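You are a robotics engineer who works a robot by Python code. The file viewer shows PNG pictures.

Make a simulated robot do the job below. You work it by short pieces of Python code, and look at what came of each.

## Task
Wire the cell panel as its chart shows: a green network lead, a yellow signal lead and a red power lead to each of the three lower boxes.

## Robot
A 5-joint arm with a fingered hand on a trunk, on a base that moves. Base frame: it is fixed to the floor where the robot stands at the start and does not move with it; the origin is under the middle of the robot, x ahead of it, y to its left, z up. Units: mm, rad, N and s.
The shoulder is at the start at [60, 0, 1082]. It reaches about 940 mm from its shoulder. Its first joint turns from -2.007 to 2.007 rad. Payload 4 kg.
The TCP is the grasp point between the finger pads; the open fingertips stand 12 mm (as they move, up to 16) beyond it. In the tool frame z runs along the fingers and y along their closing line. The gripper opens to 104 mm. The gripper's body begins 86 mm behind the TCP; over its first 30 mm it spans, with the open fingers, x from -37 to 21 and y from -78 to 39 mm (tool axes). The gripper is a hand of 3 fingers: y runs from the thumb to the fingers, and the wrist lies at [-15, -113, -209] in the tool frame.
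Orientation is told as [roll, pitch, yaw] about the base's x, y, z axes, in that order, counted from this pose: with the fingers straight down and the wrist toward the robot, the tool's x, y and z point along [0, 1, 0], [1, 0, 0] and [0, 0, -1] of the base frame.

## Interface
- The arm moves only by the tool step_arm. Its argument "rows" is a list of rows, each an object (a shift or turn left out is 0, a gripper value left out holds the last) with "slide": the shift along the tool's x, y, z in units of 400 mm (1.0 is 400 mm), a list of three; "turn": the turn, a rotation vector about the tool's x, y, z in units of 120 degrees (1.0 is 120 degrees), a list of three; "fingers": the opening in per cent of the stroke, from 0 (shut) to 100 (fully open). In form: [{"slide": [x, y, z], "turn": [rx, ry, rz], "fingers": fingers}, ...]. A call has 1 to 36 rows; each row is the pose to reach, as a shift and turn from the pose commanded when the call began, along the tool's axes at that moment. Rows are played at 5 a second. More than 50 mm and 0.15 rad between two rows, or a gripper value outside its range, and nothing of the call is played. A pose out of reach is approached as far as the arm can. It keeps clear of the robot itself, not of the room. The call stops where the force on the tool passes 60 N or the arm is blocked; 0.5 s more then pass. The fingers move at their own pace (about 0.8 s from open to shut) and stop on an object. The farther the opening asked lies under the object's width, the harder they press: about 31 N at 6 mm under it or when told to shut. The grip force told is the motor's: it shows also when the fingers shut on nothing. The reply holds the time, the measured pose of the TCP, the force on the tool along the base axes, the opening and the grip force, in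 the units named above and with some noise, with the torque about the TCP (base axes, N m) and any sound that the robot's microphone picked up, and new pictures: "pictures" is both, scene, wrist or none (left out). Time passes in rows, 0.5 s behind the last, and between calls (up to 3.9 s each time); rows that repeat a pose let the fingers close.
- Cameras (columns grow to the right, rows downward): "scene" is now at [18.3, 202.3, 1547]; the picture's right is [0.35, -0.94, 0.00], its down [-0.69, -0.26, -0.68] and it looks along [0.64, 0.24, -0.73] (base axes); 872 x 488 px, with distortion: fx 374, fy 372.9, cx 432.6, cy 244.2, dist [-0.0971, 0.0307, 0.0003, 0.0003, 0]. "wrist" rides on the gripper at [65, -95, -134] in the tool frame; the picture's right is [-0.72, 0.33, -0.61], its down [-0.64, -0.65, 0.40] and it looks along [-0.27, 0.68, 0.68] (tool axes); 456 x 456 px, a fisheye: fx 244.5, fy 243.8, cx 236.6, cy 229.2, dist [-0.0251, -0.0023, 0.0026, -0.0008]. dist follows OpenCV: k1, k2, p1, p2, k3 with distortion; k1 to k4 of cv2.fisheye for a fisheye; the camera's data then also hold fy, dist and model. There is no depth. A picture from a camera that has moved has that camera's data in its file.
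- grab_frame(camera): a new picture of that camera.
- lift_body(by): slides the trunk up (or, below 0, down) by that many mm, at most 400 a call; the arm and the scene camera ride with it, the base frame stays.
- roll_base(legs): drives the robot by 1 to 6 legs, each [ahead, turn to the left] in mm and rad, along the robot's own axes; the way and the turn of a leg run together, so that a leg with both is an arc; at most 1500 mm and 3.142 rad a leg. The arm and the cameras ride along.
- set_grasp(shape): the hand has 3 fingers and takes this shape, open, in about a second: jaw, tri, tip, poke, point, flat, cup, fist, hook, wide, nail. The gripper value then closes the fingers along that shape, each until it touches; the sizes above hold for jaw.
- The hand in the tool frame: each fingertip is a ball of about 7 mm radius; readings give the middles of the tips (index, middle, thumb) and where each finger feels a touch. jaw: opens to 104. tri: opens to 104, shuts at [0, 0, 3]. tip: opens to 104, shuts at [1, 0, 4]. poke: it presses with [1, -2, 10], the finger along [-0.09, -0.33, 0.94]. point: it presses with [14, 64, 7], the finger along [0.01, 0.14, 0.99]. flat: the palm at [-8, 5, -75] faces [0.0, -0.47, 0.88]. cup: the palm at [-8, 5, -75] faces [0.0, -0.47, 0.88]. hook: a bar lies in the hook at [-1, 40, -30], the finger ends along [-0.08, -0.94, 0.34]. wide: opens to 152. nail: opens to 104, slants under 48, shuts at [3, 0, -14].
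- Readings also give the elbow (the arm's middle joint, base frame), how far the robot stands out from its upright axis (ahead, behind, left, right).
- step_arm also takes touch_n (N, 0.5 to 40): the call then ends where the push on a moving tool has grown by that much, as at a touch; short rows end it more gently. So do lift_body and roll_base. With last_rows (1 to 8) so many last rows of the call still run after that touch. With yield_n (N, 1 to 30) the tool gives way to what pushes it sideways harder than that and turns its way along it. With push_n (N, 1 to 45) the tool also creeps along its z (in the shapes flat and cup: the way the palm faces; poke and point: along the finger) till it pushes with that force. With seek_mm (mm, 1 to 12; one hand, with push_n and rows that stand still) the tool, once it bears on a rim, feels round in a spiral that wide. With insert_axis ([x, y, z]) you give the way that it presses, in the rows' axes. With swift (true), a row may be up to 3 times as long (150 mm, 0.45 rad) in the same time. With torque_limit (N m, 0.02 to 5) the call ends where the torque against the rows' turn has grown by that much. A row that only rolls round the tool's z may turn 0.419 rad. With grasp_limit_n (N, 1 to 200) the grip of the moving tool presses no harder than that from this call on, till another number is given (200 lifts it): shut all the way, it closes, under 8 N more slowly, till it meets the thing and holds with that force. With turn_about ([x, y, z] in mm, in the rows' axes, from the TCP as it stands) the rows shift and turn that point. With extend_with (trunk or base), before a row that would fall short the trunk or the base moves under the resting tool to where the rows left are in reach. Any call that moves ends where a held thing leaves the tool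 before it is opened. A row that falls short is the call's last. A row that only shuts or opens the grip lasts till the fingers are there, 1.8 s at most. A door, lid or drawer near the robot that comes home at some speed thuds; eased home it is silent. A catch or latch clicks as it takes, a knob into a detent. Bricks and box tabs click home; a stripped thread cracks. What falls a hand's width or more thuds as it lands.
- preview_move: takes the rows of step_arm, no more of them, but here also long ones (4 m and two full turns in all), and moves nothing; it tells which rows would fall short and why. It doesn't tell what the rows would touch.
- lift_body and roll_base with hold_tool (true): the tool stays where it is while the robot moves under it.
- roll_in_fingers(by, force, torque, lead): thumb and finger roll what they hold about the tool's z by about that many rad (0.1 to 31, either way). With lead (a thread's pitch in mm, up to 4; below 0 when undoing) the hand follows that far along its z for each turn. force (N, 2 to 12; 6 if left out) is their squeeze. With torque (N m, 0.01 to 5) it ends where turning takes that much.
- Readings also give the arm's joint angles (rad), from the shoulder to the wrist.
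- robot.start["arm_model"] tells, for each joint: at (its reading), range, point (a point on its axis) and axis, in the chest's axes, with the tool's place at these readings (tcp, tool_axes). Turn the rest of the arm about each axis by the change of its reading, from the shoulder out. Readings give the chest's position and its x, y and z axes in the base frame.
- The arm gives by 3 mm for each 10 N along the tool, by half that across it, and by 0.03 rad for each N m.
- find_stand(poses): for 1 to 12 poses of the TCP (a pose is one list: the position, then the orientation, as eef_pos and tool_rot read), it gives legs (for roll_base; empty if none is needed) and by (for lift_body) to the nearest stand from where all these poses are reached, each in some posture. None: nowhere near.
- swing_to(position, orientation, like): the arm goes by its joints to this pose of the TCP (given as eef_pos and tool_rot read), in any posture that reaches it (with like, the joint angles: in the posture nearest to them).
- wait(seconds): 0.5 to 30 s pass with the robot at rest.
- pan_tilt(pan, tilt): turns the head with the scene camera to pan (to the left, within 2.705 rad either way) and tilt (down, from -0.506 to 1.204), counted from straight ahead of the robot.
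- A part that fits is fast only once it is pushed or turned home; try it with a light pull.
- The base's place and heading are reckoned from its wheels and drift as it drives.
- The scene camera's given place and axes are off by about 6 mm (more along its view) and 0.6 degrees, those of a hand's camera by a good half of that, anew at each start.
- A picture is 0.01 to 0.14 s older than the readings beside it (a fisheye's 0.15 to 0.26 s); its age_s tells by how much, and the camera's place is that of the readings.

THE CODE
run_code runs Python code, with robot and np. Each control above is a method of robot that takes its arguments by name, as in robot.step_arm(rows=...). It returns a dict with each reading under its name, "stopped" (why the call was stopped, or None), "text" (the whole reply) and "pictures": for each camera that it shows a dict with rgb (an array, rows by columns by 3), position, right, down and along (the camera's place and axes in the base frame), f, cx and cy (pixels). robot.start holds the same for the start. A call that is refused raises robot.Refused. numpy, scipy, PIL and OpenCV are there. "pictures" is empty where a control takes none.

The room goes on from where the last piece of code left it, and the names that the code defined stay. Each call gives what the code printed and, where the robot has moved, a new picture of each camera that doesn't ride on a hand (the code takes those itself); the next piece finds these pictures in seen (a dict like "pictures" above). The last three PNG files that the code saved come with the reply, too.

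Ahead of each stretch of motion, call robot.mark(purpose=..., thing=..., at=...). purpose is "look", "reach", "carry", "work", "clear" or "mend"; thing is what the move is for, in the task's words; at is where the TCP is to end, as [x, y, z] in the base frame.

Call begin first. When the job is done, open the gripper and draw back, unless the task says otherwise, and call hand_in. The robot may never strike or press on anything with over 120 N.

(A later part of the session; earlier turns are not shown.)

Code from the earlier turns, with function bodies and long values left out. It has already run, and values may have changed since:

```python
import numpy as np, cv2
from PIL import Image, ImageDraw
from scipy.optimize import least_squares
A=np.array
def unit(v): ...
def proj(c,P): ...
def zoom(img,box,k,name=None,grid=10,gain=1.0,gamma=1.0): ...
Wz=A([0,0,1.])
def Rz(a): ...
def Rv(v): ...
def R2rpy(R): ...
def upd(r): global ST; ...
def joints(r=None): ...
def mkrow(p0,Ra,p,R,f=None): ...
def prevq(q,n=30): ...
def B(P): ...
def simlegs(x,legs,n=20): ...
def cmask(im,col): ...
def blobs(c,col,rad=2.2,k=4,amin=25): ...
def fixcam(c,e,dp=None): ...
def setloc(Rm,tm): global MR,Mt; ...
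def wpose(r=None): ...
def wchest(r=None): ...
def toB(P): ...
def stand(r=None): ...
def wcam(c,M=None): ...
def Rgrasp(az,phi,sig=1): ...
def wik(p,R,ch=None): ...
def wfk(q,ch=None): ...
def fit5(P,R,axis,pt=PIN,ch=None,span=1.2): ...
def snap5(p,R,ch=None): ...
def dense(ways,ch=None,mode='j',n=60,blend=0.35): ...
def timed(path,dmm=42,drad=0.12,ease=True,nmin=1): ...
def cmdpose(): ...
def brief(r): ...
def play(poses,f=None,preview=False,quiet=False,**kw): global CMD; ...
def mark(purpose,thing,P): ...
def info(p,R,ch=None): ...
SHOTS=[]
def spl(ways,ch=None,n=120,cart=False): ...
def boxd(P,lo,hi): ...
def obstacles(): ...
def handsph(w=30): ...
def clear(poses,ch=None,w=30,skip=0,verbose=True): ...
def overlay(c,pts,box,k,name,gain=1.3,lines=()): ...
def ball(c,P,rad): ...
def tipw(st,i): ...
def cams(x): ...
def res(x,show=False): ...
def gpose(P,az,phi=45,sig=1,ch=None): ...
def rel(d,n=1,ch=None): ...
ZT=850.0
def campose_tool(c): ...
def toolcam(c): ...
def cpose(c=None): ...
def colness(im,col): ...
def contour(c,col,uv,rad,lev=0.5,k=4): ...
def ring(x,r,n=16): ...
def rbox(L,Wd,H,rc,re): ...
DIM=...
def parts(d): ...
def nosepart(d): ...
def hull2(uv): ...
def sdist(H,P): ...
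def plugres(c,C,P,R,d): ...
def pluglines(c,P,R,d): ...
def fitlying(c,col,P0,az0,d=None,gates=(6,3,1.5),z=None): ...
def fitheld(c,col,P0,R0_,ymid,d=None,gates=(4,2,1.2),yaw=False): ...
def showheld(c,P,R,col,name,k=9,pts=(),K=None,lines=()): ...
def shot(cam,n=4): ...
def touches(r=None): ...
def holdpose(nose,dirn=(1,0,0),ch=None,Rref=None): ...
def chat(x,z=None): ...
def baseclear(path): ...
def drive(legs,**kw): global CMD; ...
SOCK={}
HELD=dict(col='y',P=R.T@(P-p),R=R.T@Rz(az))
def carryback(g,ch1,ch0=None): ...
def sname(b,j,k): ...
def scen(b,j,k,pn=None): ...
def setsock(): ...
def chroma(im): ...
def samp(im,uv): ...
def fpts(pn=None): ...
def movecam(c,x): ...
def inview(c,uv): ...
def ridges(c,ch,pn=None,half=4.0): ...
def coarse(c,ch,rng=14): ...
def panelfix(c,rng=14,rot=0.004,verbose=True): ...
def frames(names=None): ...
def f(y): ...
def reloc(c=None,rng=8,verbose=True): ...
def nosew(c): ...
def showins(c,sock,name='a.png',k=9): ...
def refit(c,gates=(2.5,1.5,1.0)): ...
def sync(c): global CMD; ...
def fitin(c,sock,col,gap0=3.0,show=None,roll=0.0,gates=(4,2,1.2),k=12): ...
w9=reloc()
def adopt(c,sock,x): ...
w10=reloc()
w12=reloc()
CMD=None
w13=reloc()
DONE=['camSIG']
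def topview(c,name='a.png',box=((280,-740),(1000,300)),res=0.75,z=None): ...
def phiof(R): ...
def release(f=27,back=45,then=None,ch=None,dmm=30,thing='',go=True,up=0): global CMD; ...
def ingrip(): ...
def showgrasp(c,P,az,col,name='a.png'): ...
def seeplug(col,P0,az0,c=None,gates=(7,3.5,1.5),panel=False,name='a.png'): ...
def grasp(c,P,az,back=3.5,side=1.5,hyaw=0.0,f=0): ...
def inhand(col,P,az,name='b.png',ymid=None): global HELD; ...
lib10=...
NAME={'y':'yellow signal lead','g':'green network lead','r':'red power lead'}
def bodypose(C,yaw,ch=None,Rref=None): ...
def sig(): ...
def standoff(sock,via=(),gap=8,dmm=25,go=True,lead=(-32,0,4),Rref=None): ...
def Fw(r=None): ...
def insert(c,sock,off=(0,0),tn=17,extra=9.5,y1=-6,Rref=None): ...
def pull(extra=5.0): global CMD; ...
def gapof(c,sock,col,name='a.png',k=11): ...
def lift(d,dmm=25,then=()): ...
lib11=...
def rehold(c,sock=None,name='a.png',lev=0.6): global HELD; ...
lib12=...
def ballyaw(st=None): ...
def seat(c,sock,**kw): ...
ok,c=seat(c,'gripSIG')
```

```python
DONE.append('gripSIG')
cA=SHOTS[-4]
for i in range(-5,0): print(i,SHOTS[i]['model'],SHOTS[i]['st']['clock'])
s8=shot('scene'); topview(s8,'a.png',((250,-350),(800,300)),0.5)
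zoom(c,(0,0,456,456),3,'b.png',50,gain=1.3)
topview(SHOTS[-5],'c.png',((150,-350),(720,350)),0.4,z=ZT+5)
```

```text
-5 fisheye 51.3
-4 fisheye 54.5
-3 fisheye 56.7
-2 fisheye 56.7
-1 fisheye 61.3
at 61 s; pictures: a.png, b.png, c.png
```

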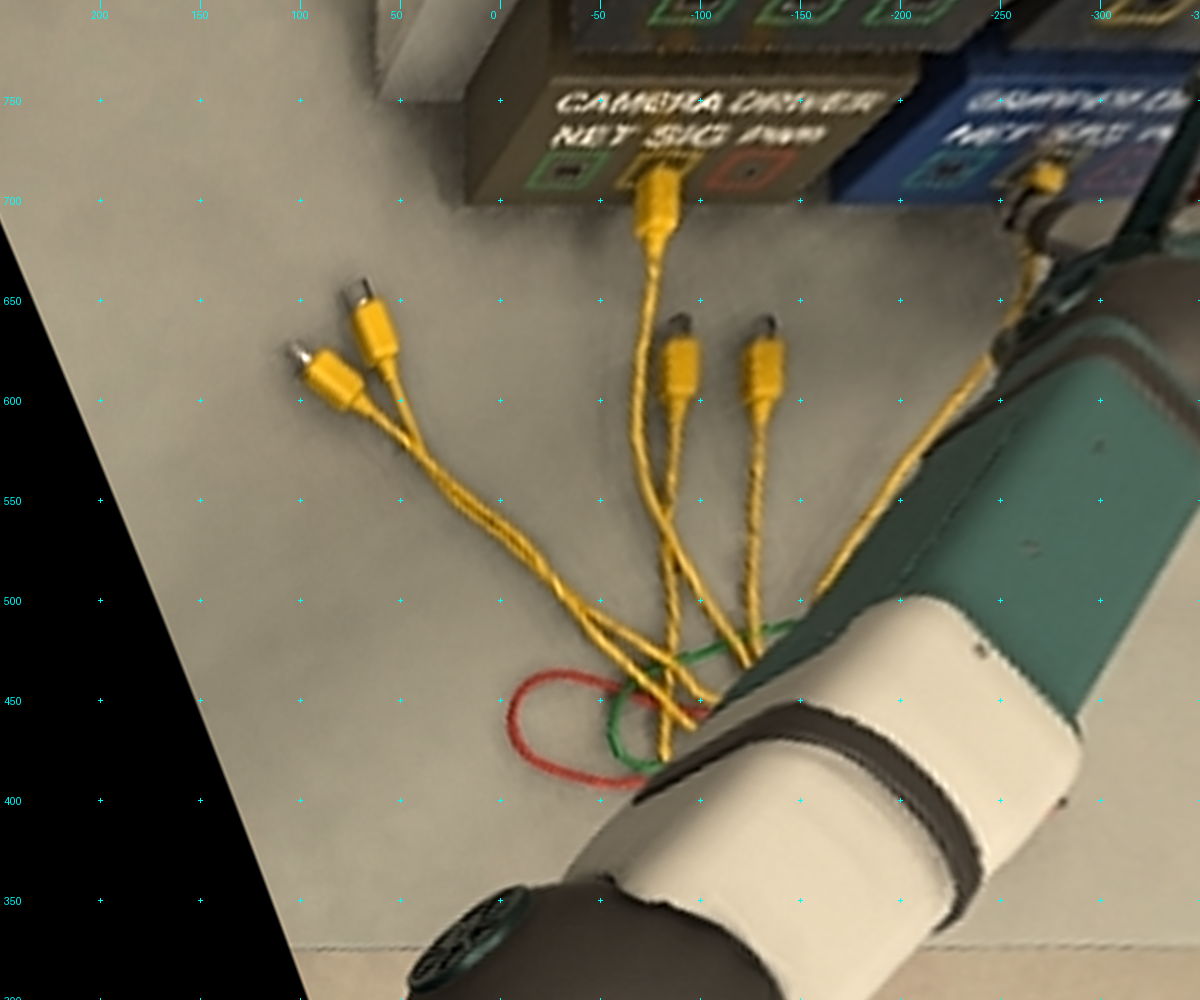

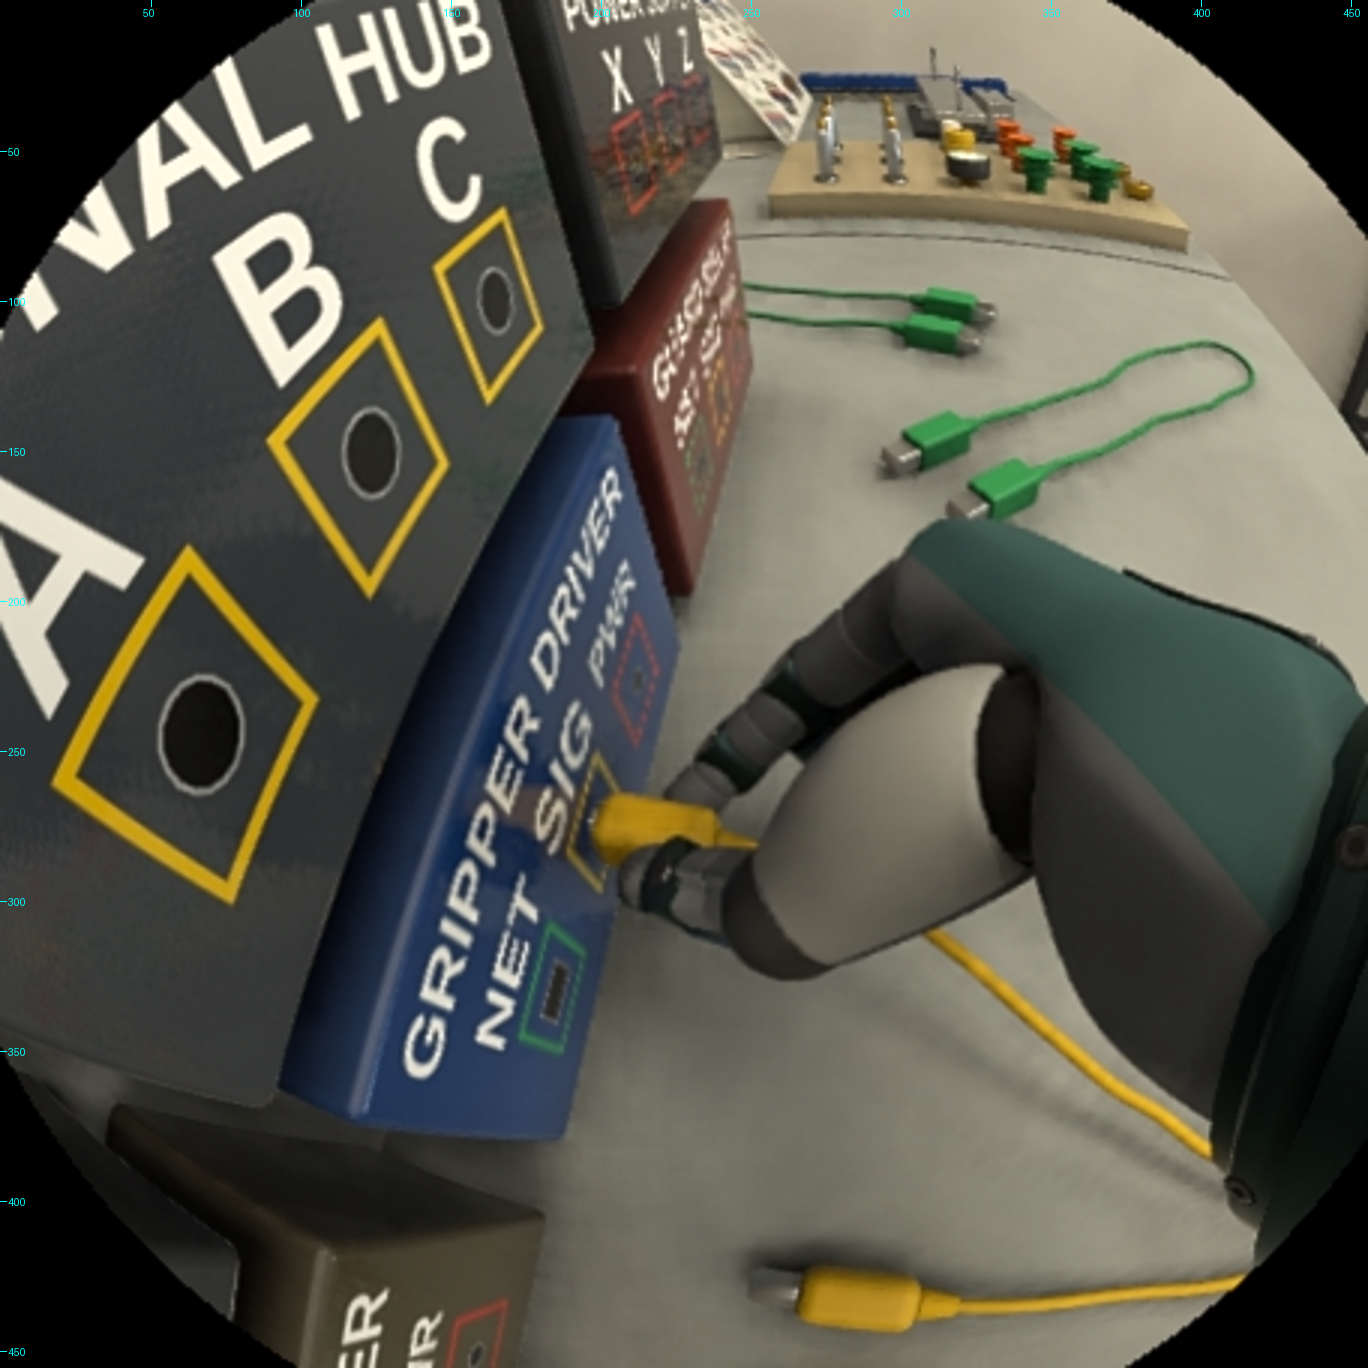

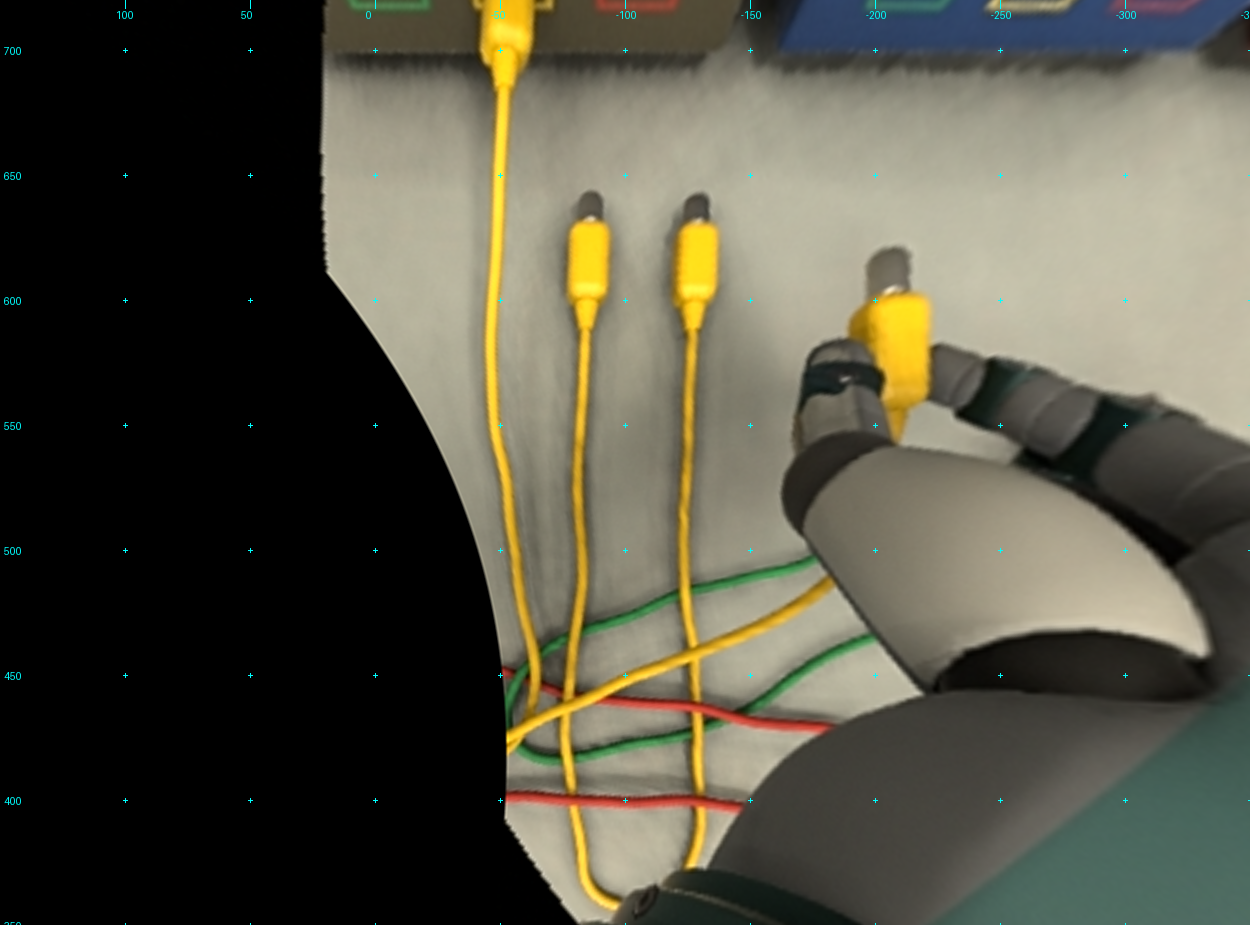

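```python
lib13=r'''
def letgo(f=27,back=42,up=0,dmm=25):
    p,R=cmdpose(); b=snap5(p-R[:,2]*back+A([0,0,up]),R)
    path=timed(dense([(p,R),b],mode='l'),dmm=dmm); clear(path[1:],w=f)
    mark('clear',NAME[HELD['col']],b[0]); return play([(p,R)]+path,f=f)
def bestyaw(P,az,phi=47,sig=1,ch=None,lim=8):
    """hand yaw near the plug's that gives the wanted lean"""
    best=None
    for dy in np.arange(-lim,lim+.1,.5):
        Rg=Rgrasp(np.radians(az+dy),np.radians(phi),sig); g=fit5(A(P,float),Rg,Rg[:,1],ch=ch,span=.6)
        if g is None: continue
        cost=abs(np.degrees(g[2]))+0.6*abs(dy)
        if best is None or cost<best[0]: best=(cost,dy,phiof(g[1]))
    return best[1:] if best else None
def hover(col,P,az,via=(),phi=47,sig=1,lim=8,h=15,f=27,dmm=35,hi=(-20,0,60),go=True,dy=None):
    P=A(P,float)
    if dy is None: dy,ph=bestyaw(P,az,phi,sig,lim=lim)
    Rp=Rz(np.radians(az)); g=gpose(P+Rp@A([-3.5,0,h]),az+dy,phi,sig); g1=gpose(P+Rp@A(hi,float),az+dy,phi,sig)
    path=timed(spl([cmdpose()]+list(via)+[g1,g],cart=True),dmm=dmm); b,qm,rm=clear(path,w=f); print('hand yaw off %.1f phi %.1f'%(dy,phiof(g[1])),info(*g))
    if not go: return path
    assert qm>0.02 and rm<0.99 and min(v[0] for k,v in b.items())>3
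    mark('reach',NAME[col],P); return play(path,f=f)
def pull(extra=4.2):
    F=-Fw()[0]; L=max(F,0)/1.85+extra; p,R=cmdpose(); n=int(np.ceil(L/2.2)); poses=[]
    for t in np.linspace(0,1,n+1)[1:]:
        Rn=Rz(np.radians(3.5*t*sig()))@R if HELD['col']!='g' else R
        C=p+R@HELD['P']+[-L*t,-1.0*t*sig(),0]
        poses.append(fit5(C,Rn,[1,0,0],pt=HELD['P'])[:2] if HELD['col']!='g' else snap5(C-R@HELD['P'],R))
    r=play(poses+poses[-1:],touch_n=float(max(F,0)+6.0)); print('pull',Fw().round(1)); return r
'''
open('lib13.py','w').write(lib13); exec(lib13)
cB=[s for s in SHOTS if s['st']['clock']==54.5][0]
Pp,az,K,e=fitlying(cB['fix'],'y',(613,-127),0); print(Pp,np.degrees(az),e)
P2,az2,K,e=fitlying(c['fix'],'y',Pp,0); print(P2,np.degrees(az2),e)
sync(c); letgo()
hover('y',Pp,np.degrees(az))
c,P,az=seeplug('y',Pp,np.degrees(az),panel=True)
```

```text
[ 611.374 -126.731  858.15 ] -1.8361419666179022 0.23427991579685808
[ 611.147 -126.285  858.15 ] -1.4591608057846952 0.2542805120004208
clear {'table': (47.1, 0, 0), 'boxes': (20.4, 0, 1)} qmargin 0.76 reach 0.950
t 63.8 pinch [ 637.2 -242.   926.4] F [-0.5  0.4  0.2] M [-0.02 -0.02  0.  ] w 28.0 g 0.1 tips [[0.3, 20.8, 4.3], [-8.3, -4.0, -47.3], [1.5, -22.0, 2.7]] stop None
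    joints allow a turn about the tool's z of: [0.0, 0.0]
    err to aim [-4.3 -4.5  3.2] [ 0.33 -0.37 -0.75]
clear {'table': (16.1, 7, 0), 'boxes': (44.8, 0, 1)} qmargin 0.70 reach 0.919
hand yaw off 4.5 phi 46.4 q [-1.25  0.88  1.61 -0.34  1.05] err -0.000 reach 0.768 margin 0.70
t 66.4 pinch [ 607.2 -124.4  869.8] F [ 0.2  0.2 -0.3] M [-0.04 -0.02  0.  ] w 28.0 g 0.3 tips [[0.3, 20.8, 4.3], [-8.3, -4.0, -47.3], [1.5, -22.0, 2.7]] stop None
    joints allow a turn about the tool's z of: [0.0, 0.0]
    err to aim [-0.7  2.2 -3.4] [-0.4   0.06  0.21]
panel n 309 med px 0.07 shift [0.7 1.7 1.1] rot [-0.04  0.27 -0.19] sd [0.11 0.09 0.16]
plug [ 611.4 -127.5  858.2] az 2.4 n 123 e 0.56 pinch rel [-3.6  4.  12.2] phi 46.0
at 66 s; pictures: scene, a.png
```

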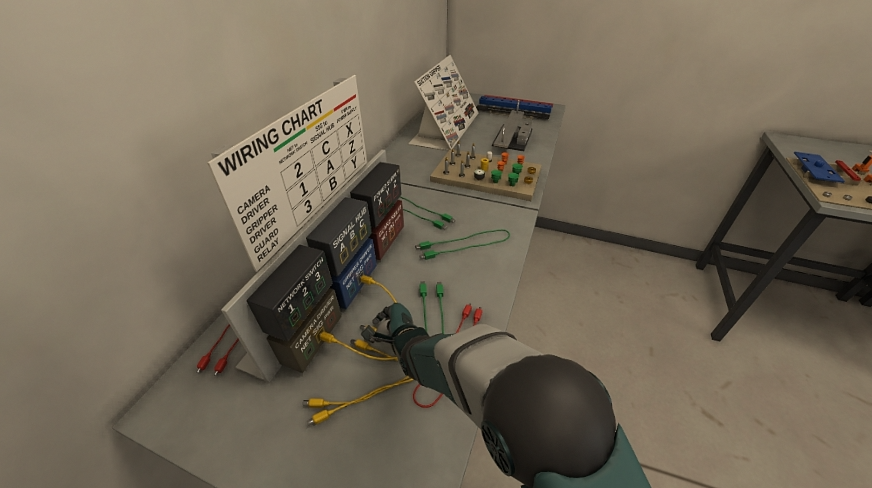

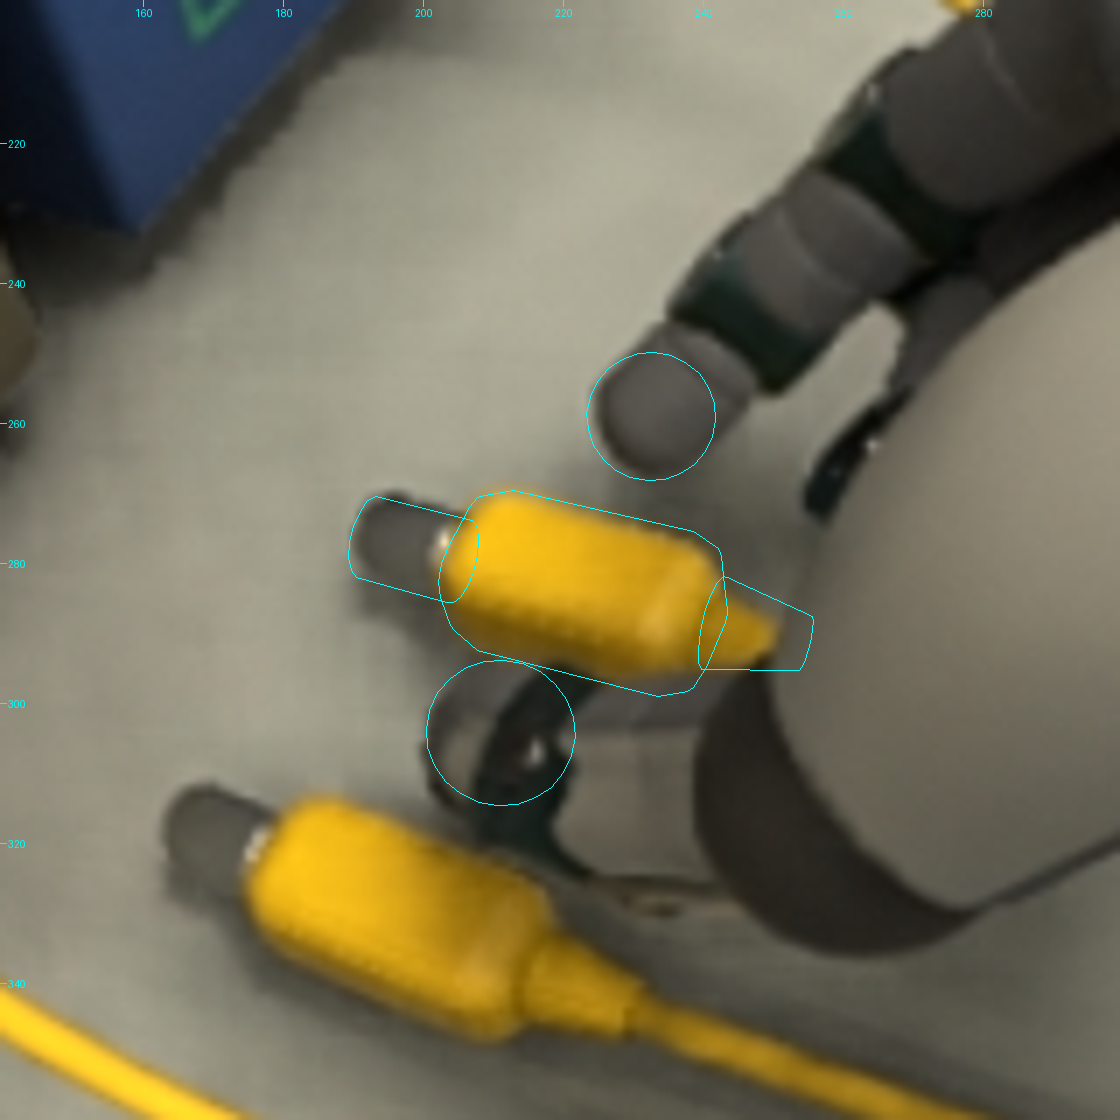

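```python
lib14=r'''
_contour0=globals().get('_contour0',contour)
def contour(c,col,uv,rad,lev=0.5,k=4):
    C=_contour0(c,col,uv,rad,lev,k)
    if c['model']=='fisheye' and 'st' in c and len(C):
        tx,ty=proj(toolcam(c),A(c['st']['fingertips'][2])); x,y=C.T
        th=(np.hypot(x-tx-1,y-ty-1.5)<14)|((x>tx)&(x<300)&(y>ty-14)&(y<ty+24))
        bulb=(np.hypot(x-300,y-283)<54)|(np.hypot(x-263,y-(ty+7))<27)
        C=C[~(th|bulb)]
    return C
def baseplan(x0,x1,kinds=None):
    """legs from stand x0 to x1: two arcs"""
    out=[]
    for g in ([1,1],[-1,-1]):
        D=np.linalg.norm(A(x1[:2])-x0[:2]); dth=(x1[2]-x0[2]+np.pi)%(2*np.pi)-np.pi
        def f(y):
            e=simlegs(x0,[y[:2],y[2:]],8)[-1]; return np.r_[e[:2]-x1[:2],300*(e[2]-x0[2]-dth),0.01*(y[0]-y[2])]
        s=least_squares(f,[g[0]*D/2,dth/2,g[1]*D/2,dth/2],x_scale=[100,.3,100,.3])
        if np.abs(s.fun[:3]).max()<2: out.append((abs(s.x[0])+abs(s.x[2])+250*(abs(s.x[1])+abs(s.x[3])),[list(s.x[:2]),list(s.x[2:])]))
    return min(out)[1] if out else None
'''
open('lib14.py','w').write(lib14); exec(lib14)
c,P,az=seeplug('y',Pp,-1.6,c=c,panel=True,gates=(3,1.5,1))
r=grasp(c,P,az)
c2=inhand('y',P,az)
x0=stand(); print(x0)
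for legs in ([[120,0],[200,0.44]],[[100,0],[250,0.44]],[[100,0],[300,0.44]],[[100,0],[220,0.44],[100,0]]):
    pa=simlegs(x0,legs); ch=chat(pa[-1]); g=holdpose(SOCK['guardSIG']+[11,0,0],Rz(np.radians(-6))[:,0],ch=ch)
    print(legs,pa[-1],None if g is None else (np.degrees(g[2]).round(1),info(*g[:2],ch)),baseclear(pa))
```

```text
panel n 309 med px 0.07 shift [0.6 0.1 0.2] rot [-0.04  0.27 -0.  ] sd [0.11 0.09 0.16]
plug [ 611.2 -126.8  858.2] az -1.7 n 86 e 0.22 pinch rel [-3.6  3.1 12.2] phi 46.0
t 68.3 pinch [ 608.2 -125.2  860.9] F [0.4 0.6 1. ] M [ 0.04  0.01 -0.04] w 28.0 g 0.0 tips [[0.3, 20.8, 4.3], [-8.3, -4.0, -47.3], [1.5, -22.0, 2.7]] stop stopped in row 7: the force on the tool changed by as much as was asked; the commanded pose now lies on the row's line, as far along as the tool got
    touch: [-, -, [-4.5, -24.4, 11.1]]
    joints allow a turn about the tool's z of: [0.0, 0.0]
    stopped in row 7: the force on the tool changed by as much as was asked; the commanded pose now lies on the row's line, as far along as the tool got
    err to aim [0.5 0.1 8.4] [ 0.11 -0.03 -0.07]
t 70.3 pinch [ 608.3 -125.6  861.1] F [-0.3 -1.  -0.1] M [-0.01 -0.02 -0.01] w 10.0 g 14.1 tips [[1.1, 11.2, 3.7], [-7.9, -3.1, -57.0], [1.1, -14.3, 3.0]] stop None
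    touch: [[0.6, 6.3, 4.1], -, [1.4, -9.1, 2.9]]
    joints allow a turn about the tool's z of: [0.0, 0.0]
    err to aim [ 0.1 -0.4 -0.1] [-0.11 -0.01  0.06]
held: pinch rel [-4.3 -0.9  0.3] yaw in hand -0.2 dyaw 4.3 n 100 e 0.31 phi 46.2 ym -0.9
[ 79.698 401.509  -2.013]
[[120, 0], [200, 0.44]] [-15.395  99.541  -1.573] (np.float64(23.4), 'q [-0.94  1.13  0.92  0.36  1.46] err -0.000 reach 0.938 margin 0.89') {'legL': 41, 'legR': 568, 'legLb': 535, 'barL': 63, 'barR': 579, 'wall': 609, 'edge': 282}
[[100, 0], [250, 0.44]] [-17.769  69.238  -1.573] (np.float64(25.3), 'q [-0.97  1.08  1.02  0.33  1.51] err 0.000 reach 0.920 margin 0.98') {'legL': 40, 'legR': 542, 'legLb': 535, 'barL': 63, 'barR': 553, 'wall': 609, 'edge': 282}
[[100, 0], [300, 0.44]] [-28.703  20.86   -1.573] (np.float64(28.5), 'q [-1.03  1.03  1.11  0.31  1.59] err 0.000 reach 0.902 margin 0.92') {'legL': 40, 'legR': 504, 'legLb': 535, 'barL': 63, 'barR': 517, 'wall': 609, 'edge': 282}
[[100, 0], [220, 0.44], [100, 0]] [-11.436  -1.734  -1.573] (np.float64(29.2), 'q [-1.05  0.95  1.27  0.24  1.61] err 0.000 reach 0.865 margin 0.91') {'legL': 40, 'legR': 476, 'legLb': 535, 'barL': 63, 'barR': 488, 'wall': 609, 'edge': 282}
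at 70 s; pictures: scene, a.png, b.png
```

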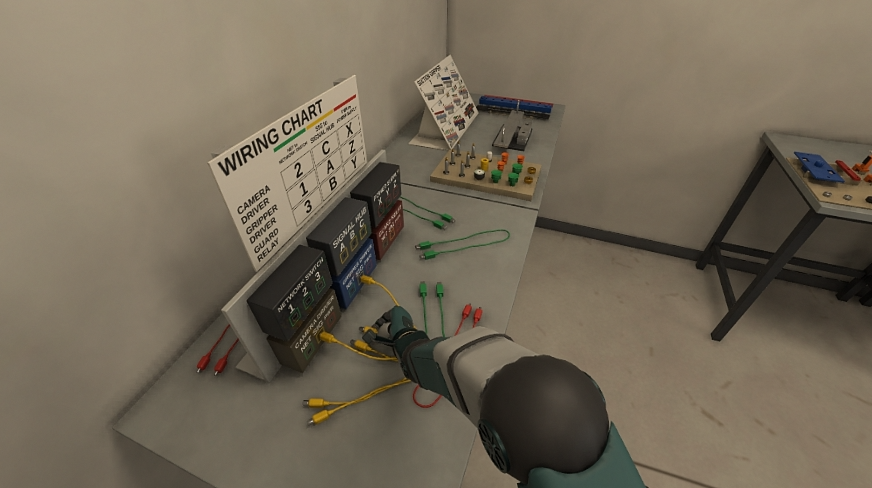

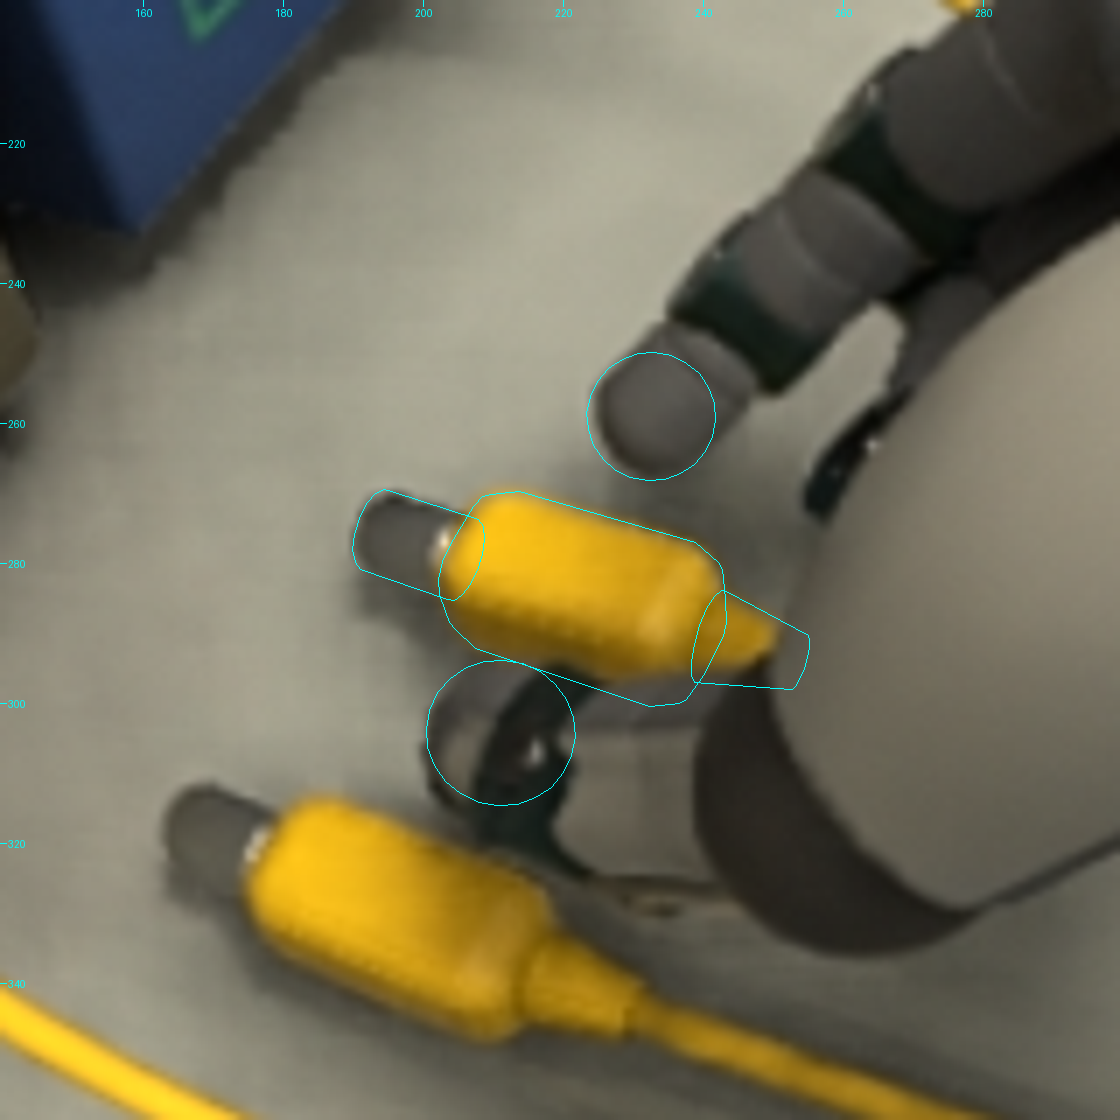

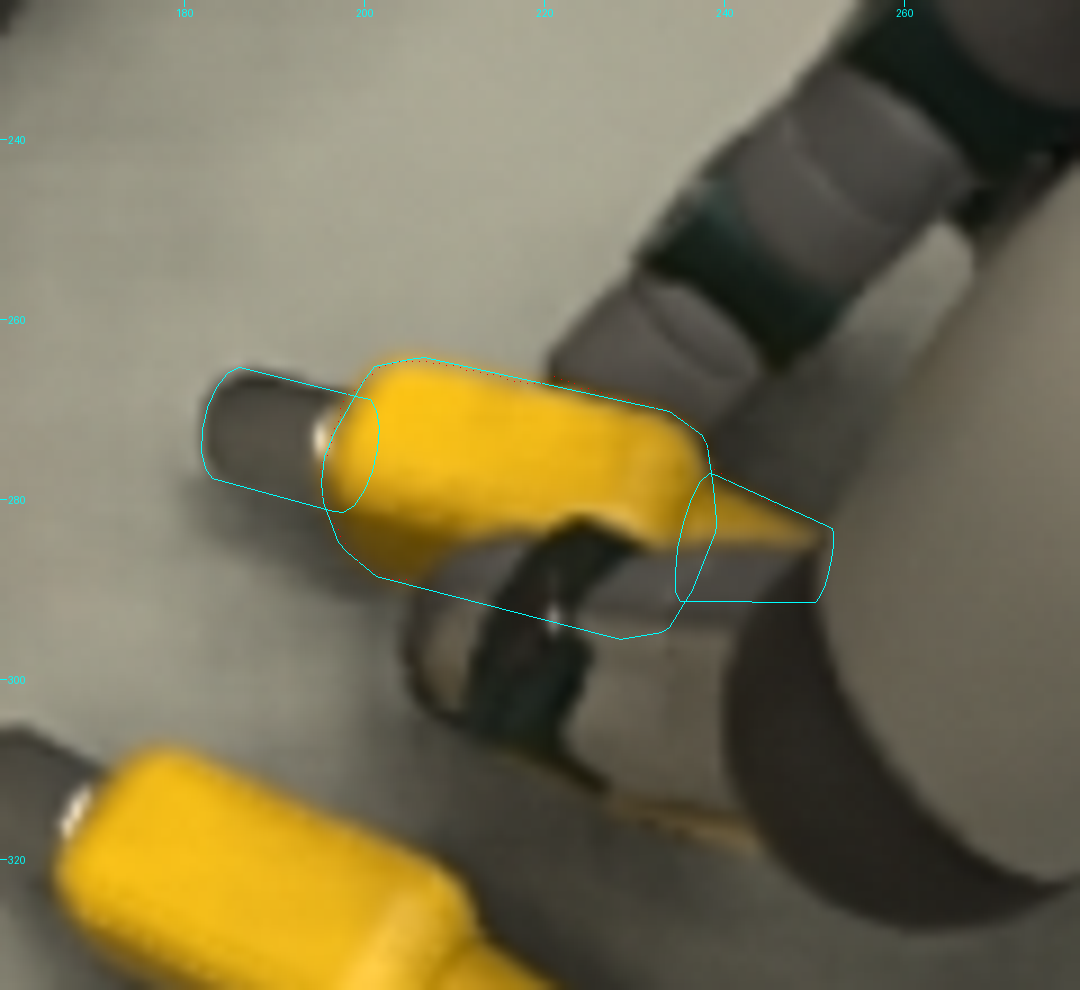

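```python
x0=stand()
def fs(P,R):
    r=robot.find_stand(poses=[[float(v) for v in list(toB(P))+list(R2rpy(MR.T@R))]])
    if r.get('legs') is None: return None
    e=simlegs(x0,r['legs'])[-1] if len(r['legs']) else x0
    return e[:2].round(),round(np.degrees(e[2])),r['by']
for az,v in ((0,-200),(-30,-500)):
  for u in (800,850,900,950,1000,1050,1100):
    R=Rz(np.radians(az+90-0))@Rgrasp(0,0); R=Rv(np.cross(Rz(np.radians(az))[:,0],Wz)*np.radians(40))@R
    print(az,u,fs(A([u,v,1100.]),R))
```

```text
0 800 (array([  58., -169.]), -55, 0.0)
0 850 (array([  58., -169.]), -55, 0.0)
0 900 (array([  58., -169.]), -55, 100.0)
0 950 None
0 1000 None
0 1050 None
0 1100 None
-30 800 (array([  91., -101.]), -25, 0.0)
-30 850 (array([123., -34.]), -85, 100.0)
-30 900 (array([190., -66.]), -55, 100.0)
-30 950 None
-30 1000 None
-30 1050 None
-30 1100 None
at 70 s; pictures: scene
```

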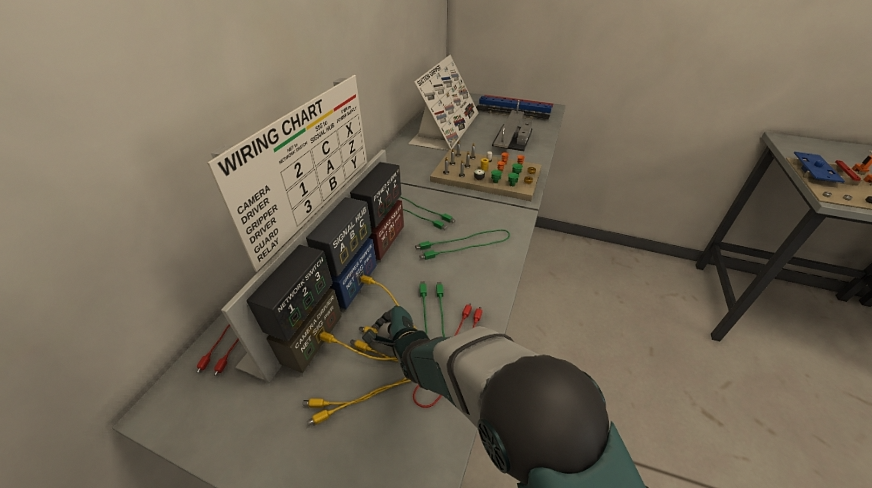

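```python
cs=[s for s in SHOTS if 'fix' in s and s['st']['clock'] in (54.5,56.7,61.3,66.4)]
print([s['st']['clock'] for s in cs])
I=Image.new('RGB',(1400,1400)); n=0
for s in (cs[0],cs[1],cs[3]):
    for P0,a0 in (((575,-408),35),((601,-440),35),((600,-543),165),((545,-280),-67)):
        try:
            P_,a_,K,e=fitlying(s['fix'],'g',P0,np.radians(a0),gates=(5,2.5,1.2)); print(s['st']['clock'],P0,P_.round(1),'az %.1f n %d e %.2f'%(np.degrees(a_),len(K),e))
            uv=proj(s['fix'],P_); I.paste(overlay(s['fix'],[],(uv[0]-25,uv[1]-25,uv[0]+25,uv[1]+25),7,None,lines=pluglines(s['fix'],P_,Rz(a_),DIM['g'])),((n%4)*350,(n//4)*350))
        except Exception as ex: print(ex)
        n+=1
I.crop((0,0,1400,1050)).save('a.png')
```

```text
[54.5, 56.7, 56.7, 61.3, 66.4]
54.5 (575, -408) [ 576.6 -411.5  857.5] az 30.3 n 71 e 0.45
54.5 (601, -440) [ 598.6 -440.9  857.5] az -0.1 n 62 e 0.58
54.5 (600, -543) [ 596.3 -550.1  857.5] az 182.2 n 44 e 0.48
54.5 (545, -280) [ 545.  -280.   857.5] az -67.0 n 0 e nan
56.7 (575, -408) [ 569.6 -410.4  857.5] az 30.6 n 23 e 0.51
56.7 (601, -440) [ 601.7 -443.8  857.5] az 32.1 n 65 e 0.54
56.7 (600, -543) [ 598.2 -549.4  857.5] az 167.0 n 56 e 0.37
56.7 (545, -280) [ 545.  -280.   857.5] az -67.0 n 0 e nan
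61.3 (575, -408) [ 573.7 -413.1  857.5] az 38.9 n 45 e 0.47
61.3 (601, -440) [ 601.1 -444.2  857.5] az 30.5 n 53 e 0.47
61.3 (600, -543) [ 598.6 -549.1  857.5] az 166.3 n 62 e 0.38
61.3 (545, -280) [ 545.  -280.   857.5] az -67.0 n 0 e nan
at 70 s; pictures: a.png
```

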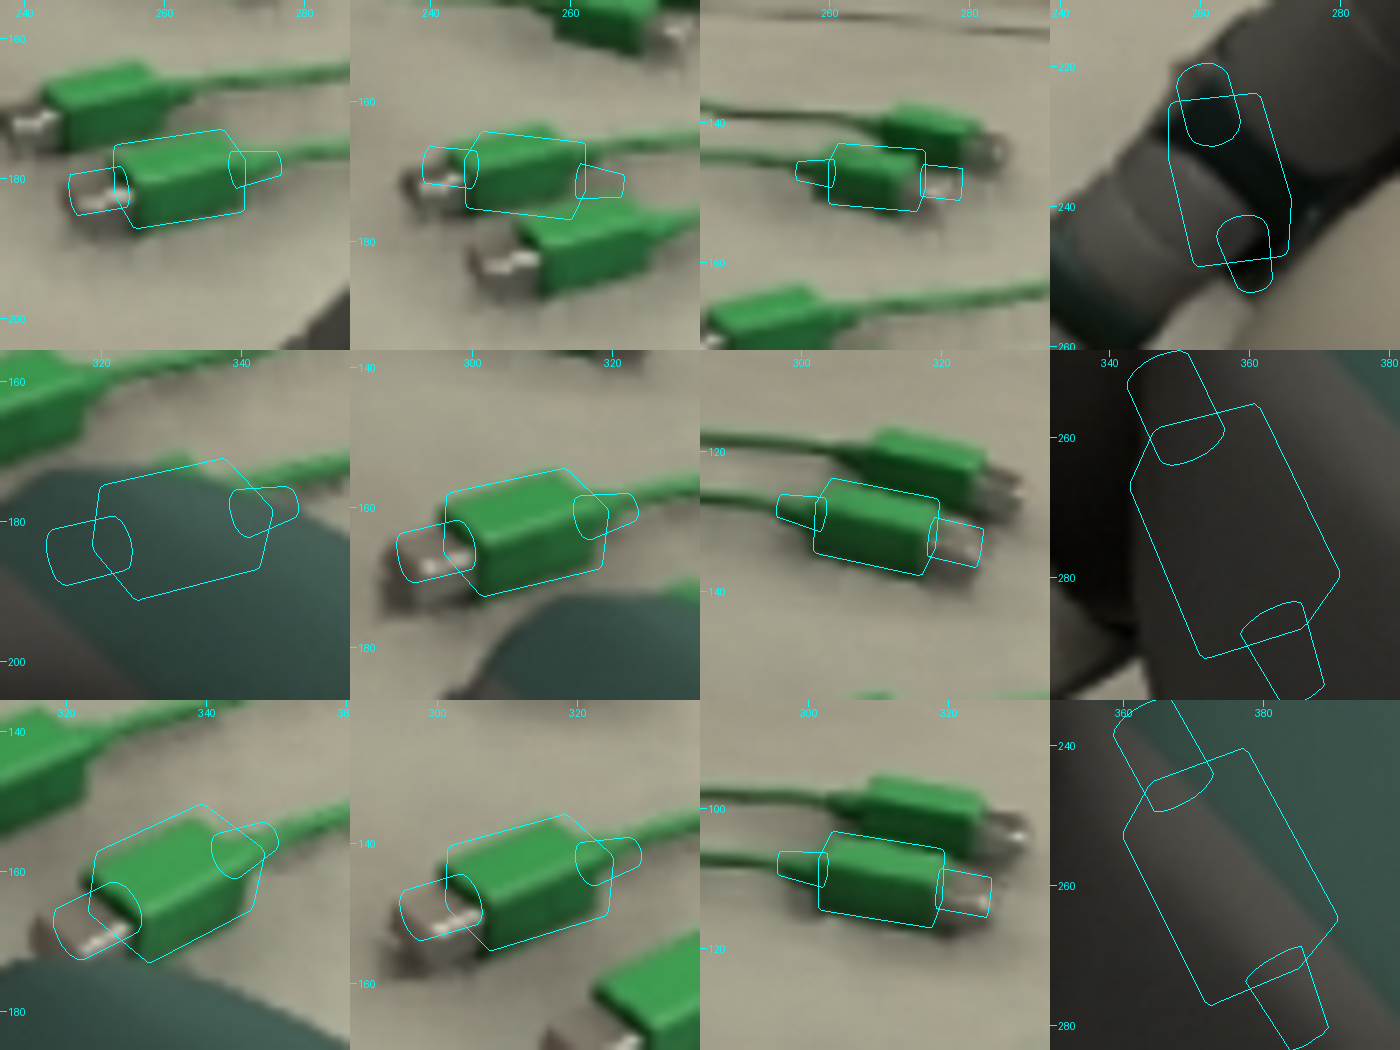

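```python
lib15=r'''
def sidedir(R):
    s=-R[:,1].copy(); s[0]=0; return unit(s)   # towards the thumb, in the panel's plane
def aimpose(C,a,ch=None,tip=False,Rref=None):
    """plug body centre (or nose tip) at C; axis along +u but turned by a degrees towards the thumb"""
    d=DIM[HELD['col']]; r_=0 if tip else d['L']/2+d['nl']; ex=A([1.,0,0]); g=holdpose(A(C)+ex*r_,ex,ch=ch,Rref=Rref)
    if g is None: return None
    for _ in range(3):
        ex=unit(A([1.,0,0])+np.tan(np.radians(a))*sidedir(g[1])); g=holdpose(A(C)+ex*r_,ex,ch=ch,Rref=Rref)
    return g
def standoff(sock,via=(),gap=8,dmm=25,go=True,lead=(-32,0,4),Rref=None):
    g=aimpose(SOCK[sock]+[-gap,0,0],-2.5,tip=True,Rref=Rref); mid=aimpose(SOCK[sock]+A(lead),-2.5,tip=True,Rref=Rref)
    path=timed(spl([cmdpose()]+list(via)+[mid[:2],g[:2]],cart=True),dmm=dmm); b,qm,rm=clear(path,w=17); print('roll %.1f'%np.degrees(g[2]))
    if not go: return path
    assert qm>0.02 and rm<0.99 and min(v[0] for k,v in b.items() if k!='table')>5 and b['table'][0]>-1
    play(path); c=reloc(); rehold(c,sock); return c
def insert(c,sock,off=(0,0),tn=17,extra=9.5,y1=-6,y0=-2.5,Rref=None):
    sync(c); d=DIM[HELD['col']]; S=SOCK[sock]; n0=nosew(c)[0][0]-S[0]; r_=d['L']/2+d['nl']; sd=sidedir(c['tool'][1])
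    arm=unit((S-wchest()[0])*[1,1,0]); give=-arm[1]*arm[0]*2
    ds=[min(n0+3,-4),-2,0.5,3,5.5]+list(np.arange(7.5,d['nl']+extra+.1,1.7)); poses=[]
    for x in ds:
        t=np.clip((x-5)/(d['nl']+3-5),0,1); s=np.clip(x/6,0,1)
        poses.append(aimpose(S+[x-r_,off[0]+1.2*t*give,off[1]]+sd*(-r_*np.radians(y0))*(1-.6*s),y0+(y1-y0)*t,Rref=Rref)[:2])
    b,qm,rm=clear(poses[:8],w=17,skip=2); assert qm>0.01 and rm<0.995
    mark('work',NAME[HELD['col']],poses[-4][0]); r=play(poses,touch_n=tn)
    return 'snap' in r['text'] or 'click' in r['text']
def pull(extra=4.2,unyaw=3.5):
    F=-Fw()[0]; L=max(F,0)/1.85+extra; p,R=cmdpose(); n=int(np.ceil(L/2.2)); poses=[]; ax=np.cross([1,0,0],sidedir(R))
    arm=unit((p-wchest()[0])*[1,1,0]); give=-arm[1]*arm[0]*2
    for t in np.linspace(0,1,n+1)[1:]:
        Rn=Rv(ax*np.radians(unyaw*t))@R; C=p+R@HELD['P']+[-L*t,-1.0*t*give,0]
        poses.append(fit5(C,Rn,[1,0,0],pt=HELD['P'])[:2] if unyaw else snap5(C-R@HELD['P'],R))
    r=play(poses+poses[-1:],touch_n=float(max(F,0)+6.0)); print('pull',Fw().round(1)); return r
def ride(legs,pose=None,w=17,verbose=True):
    """what the hand passes while the base drives"""
    x0=stand(); pa=simlegs(x0,legs,10); pose=pose or cmdpose(); ch0=chat(x0); out=[carryback(pose,ch0,chat(x)) for x in pa]; worst={}
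    for x,g in zip(pa,out):
        b,_,_=clear([g],ch=chat(x),w=w,verbose=False)
        for k,v in b.items(): worst[k]=min(worst.get(k,1e9),v[0])
    if verbose: print('ride',{k:v for k,v in worst.items() if v<80},'tool ends',out[-1][0].round(),'stand',pa[-1,:2].round(),round(np.degrees(pa[-1,2]),1),baseclear(pa))
    return out[-1],pa[-1],min(worst.values())
'''
exec(lib15); open('lib15.py','w').write(lib15)
src=open('lib11.py').read().replace("ym=(tp[0,1]+tp[2,1])/2+0.7","ym=0.5*((tp[0,1]+tp[2,1])/2+0.7)+0.25"); exec(src); exec(lib12)
p,R=cmdpose(); up=snap5(p+[-15,-12,62],R)
for legs in ([[100,0],[230,0.25]],[[70,0],[270,0.3]],[[60,0],[300,0.33]]):
    g,x1,m=ride(legs,up); ch=chat(x1); g=aimpose(SOCK['guardSIG']+[20,0,0],-7,ch=ch,tip=True); print(np.degrees(g[2]),info(*g[:2],ch))
```

```text
ride {'table': 66.0, 'boxes': 79.3} tool ends [ 593. -303.  925.] stand [-35.  93.] -101.0 {'legL': 41, 'legR': 571, 'legLb': 535, 'barL': 63, 'barR': 583, 'wall': 609, 'edge': 282}
27.26176455227327 q [-1.17  1.44  0.26  0.78  1.52] err -0.000 reach 1.000 margin 0.23
ride {'table': 66.0, 'boxes': 52.7} tool ends [ 619. -283.  925.] stand [-28.  81.] -98.2 {'legL': 41, 'legR': 557, 'legLb': 535, 'barL': 63, 'barR': 568, 'wall': 609, 'edge': 282}
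27.593565296046435 q [-1.12  1.26  0.63  0.61  1.52] err -0.000 reach 0.978 margin 0.60
ride {'table': 66.0, 'boxes': 41.6} tool ends [ 630. -284.  925.] stand [-28.  60.] -96.4 {'legL': 41, 'legR': 538, 'legLb': 535, 'barL': 63, 'barR': 550, 'wall': 609, 'edge': 282}
28.624191161421933 q [-1.11  1.19  0.76  0.55  1.55] err 0.000 reach 0.962 margin 0.73
at 70 s; pictures: none, as the robot has not moved
```

```python
legs=[[60,0],[335,0.36]]
up=snap5(p+[-35,-12,62],R); g,x1,m=ride(legs,up); ch=chat(x1); g=aimpose(SOCK['guardSIG']+[20,0,0],-7,ch=ch,tip=True); print(np.degrees(g[2]),info(*g[:2],ch))
assert m>40
mark('carry',NAME['y'],SOCK['guardSIG']-[35,0,0])
lift([-35,-12,62]); drive(legs)
c=reloc(rng=14); sync(c); zoom(c,(0,0,456,456),2,'c.png',50,gain=1.3)
c=standoff('guardSIG',lead=(-35,8,10))
```

```text
ride {'table': 65.9, 'boxes': 54.8} tool ends [ 617. -306.  925.] stand [-32.  25.] -94.7 {'legL': 41, 'legR': 510, 'legLb': 535, 'barL': 63, 'barR': 523, 'wall': 609, 'edge': 282}
30.51928916033517 q [-1.12  1.12  0.89  0.51  1.6 ] err 0.000 reach 0.944 margin 0.83
clear {'table': (10.5, 0, 1)} qmargin 0.70 reach 0.769
t 72.0 pinch [ 572.5 -136.7  921.9] F [ 0.5 -0.9  0.9] M [0.01 0.01 0.01] w 10.0 g 14.2 tips [[1.1, 11.2, 3.7], [-7.8, -3.3, -58.7], [1.1, -14.3, 3.0]] stop None
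    touch: [[0.9, 7.0, 4.3], -, [1.4, -8.7, 2.5]]
    joints allow a turn about the tool's z of: [0.0, 0.0]
    err to aim [-0.7  0.6 -1.3] [ 0.16  0.01 -0.13]
t 74.8 pinch [ 611.1 -301.2  921.8] F [ 0.6  0.2 -0.1] M [ 0.01  0.01 -0.05] w 10.0 g 13.7 tips [[1.1, 11.2, 3.7], [-7.8, -3.3, -58.7], [1.1, -14.3, 3.0]] stop None
    touch: [[1.1, 6.9, 2.8], -, [0.7, -9.1, 3.1]]
stand [-32.688  42.849  -1.671] wanted [-32.443  25.409  -1.653]
panel n 293 med px 0.06 shift [ 0.4 -2.5  0. ] rot [-0.1   0.22  0.17] sd [0.14 0.12 0.13]
clear {'table': (31.2, 8, 0), 'boxes': (26.9, 8, 1)} qmargin 0.76 reach 0.904
roll 23.9
t 77.6 pinch [ 652.  -415.1  895. ] F [ 0.2 -0.1 -0.6] M [0.   0.   0.01] w 8.8 g 13.9 tips [[1.1, 11.2, 3.7], [-8.2, -2.5, -58.3], [1.1, -14.3, 3.0]] stop None
    touch: [[0.4, 7.0, 4.3], -, [1.6, -8.9, 3.0]]
    joints allow a turn about the tool's z of: [0.349, 0.0]
    err to aim [-0.2  1.1  0.6] [ 0.07 -0.39 -0.24]
panel n 184 med px 0.07 shift [ 3.3 -1.  -0.7] rot [0.21 0.57 0.12] sd [0.1  0.08 0.06]
rehold along 1.3 up -0.8 yaw -2.0 pitch -0.1 n 98 e 0.25
nose - socket [-6.8  -0.92 -1.73] axis [ 0.997 -0.074 -0.034] roll 24.1
at 78 s; pictures: scene, c.png, a.png
```

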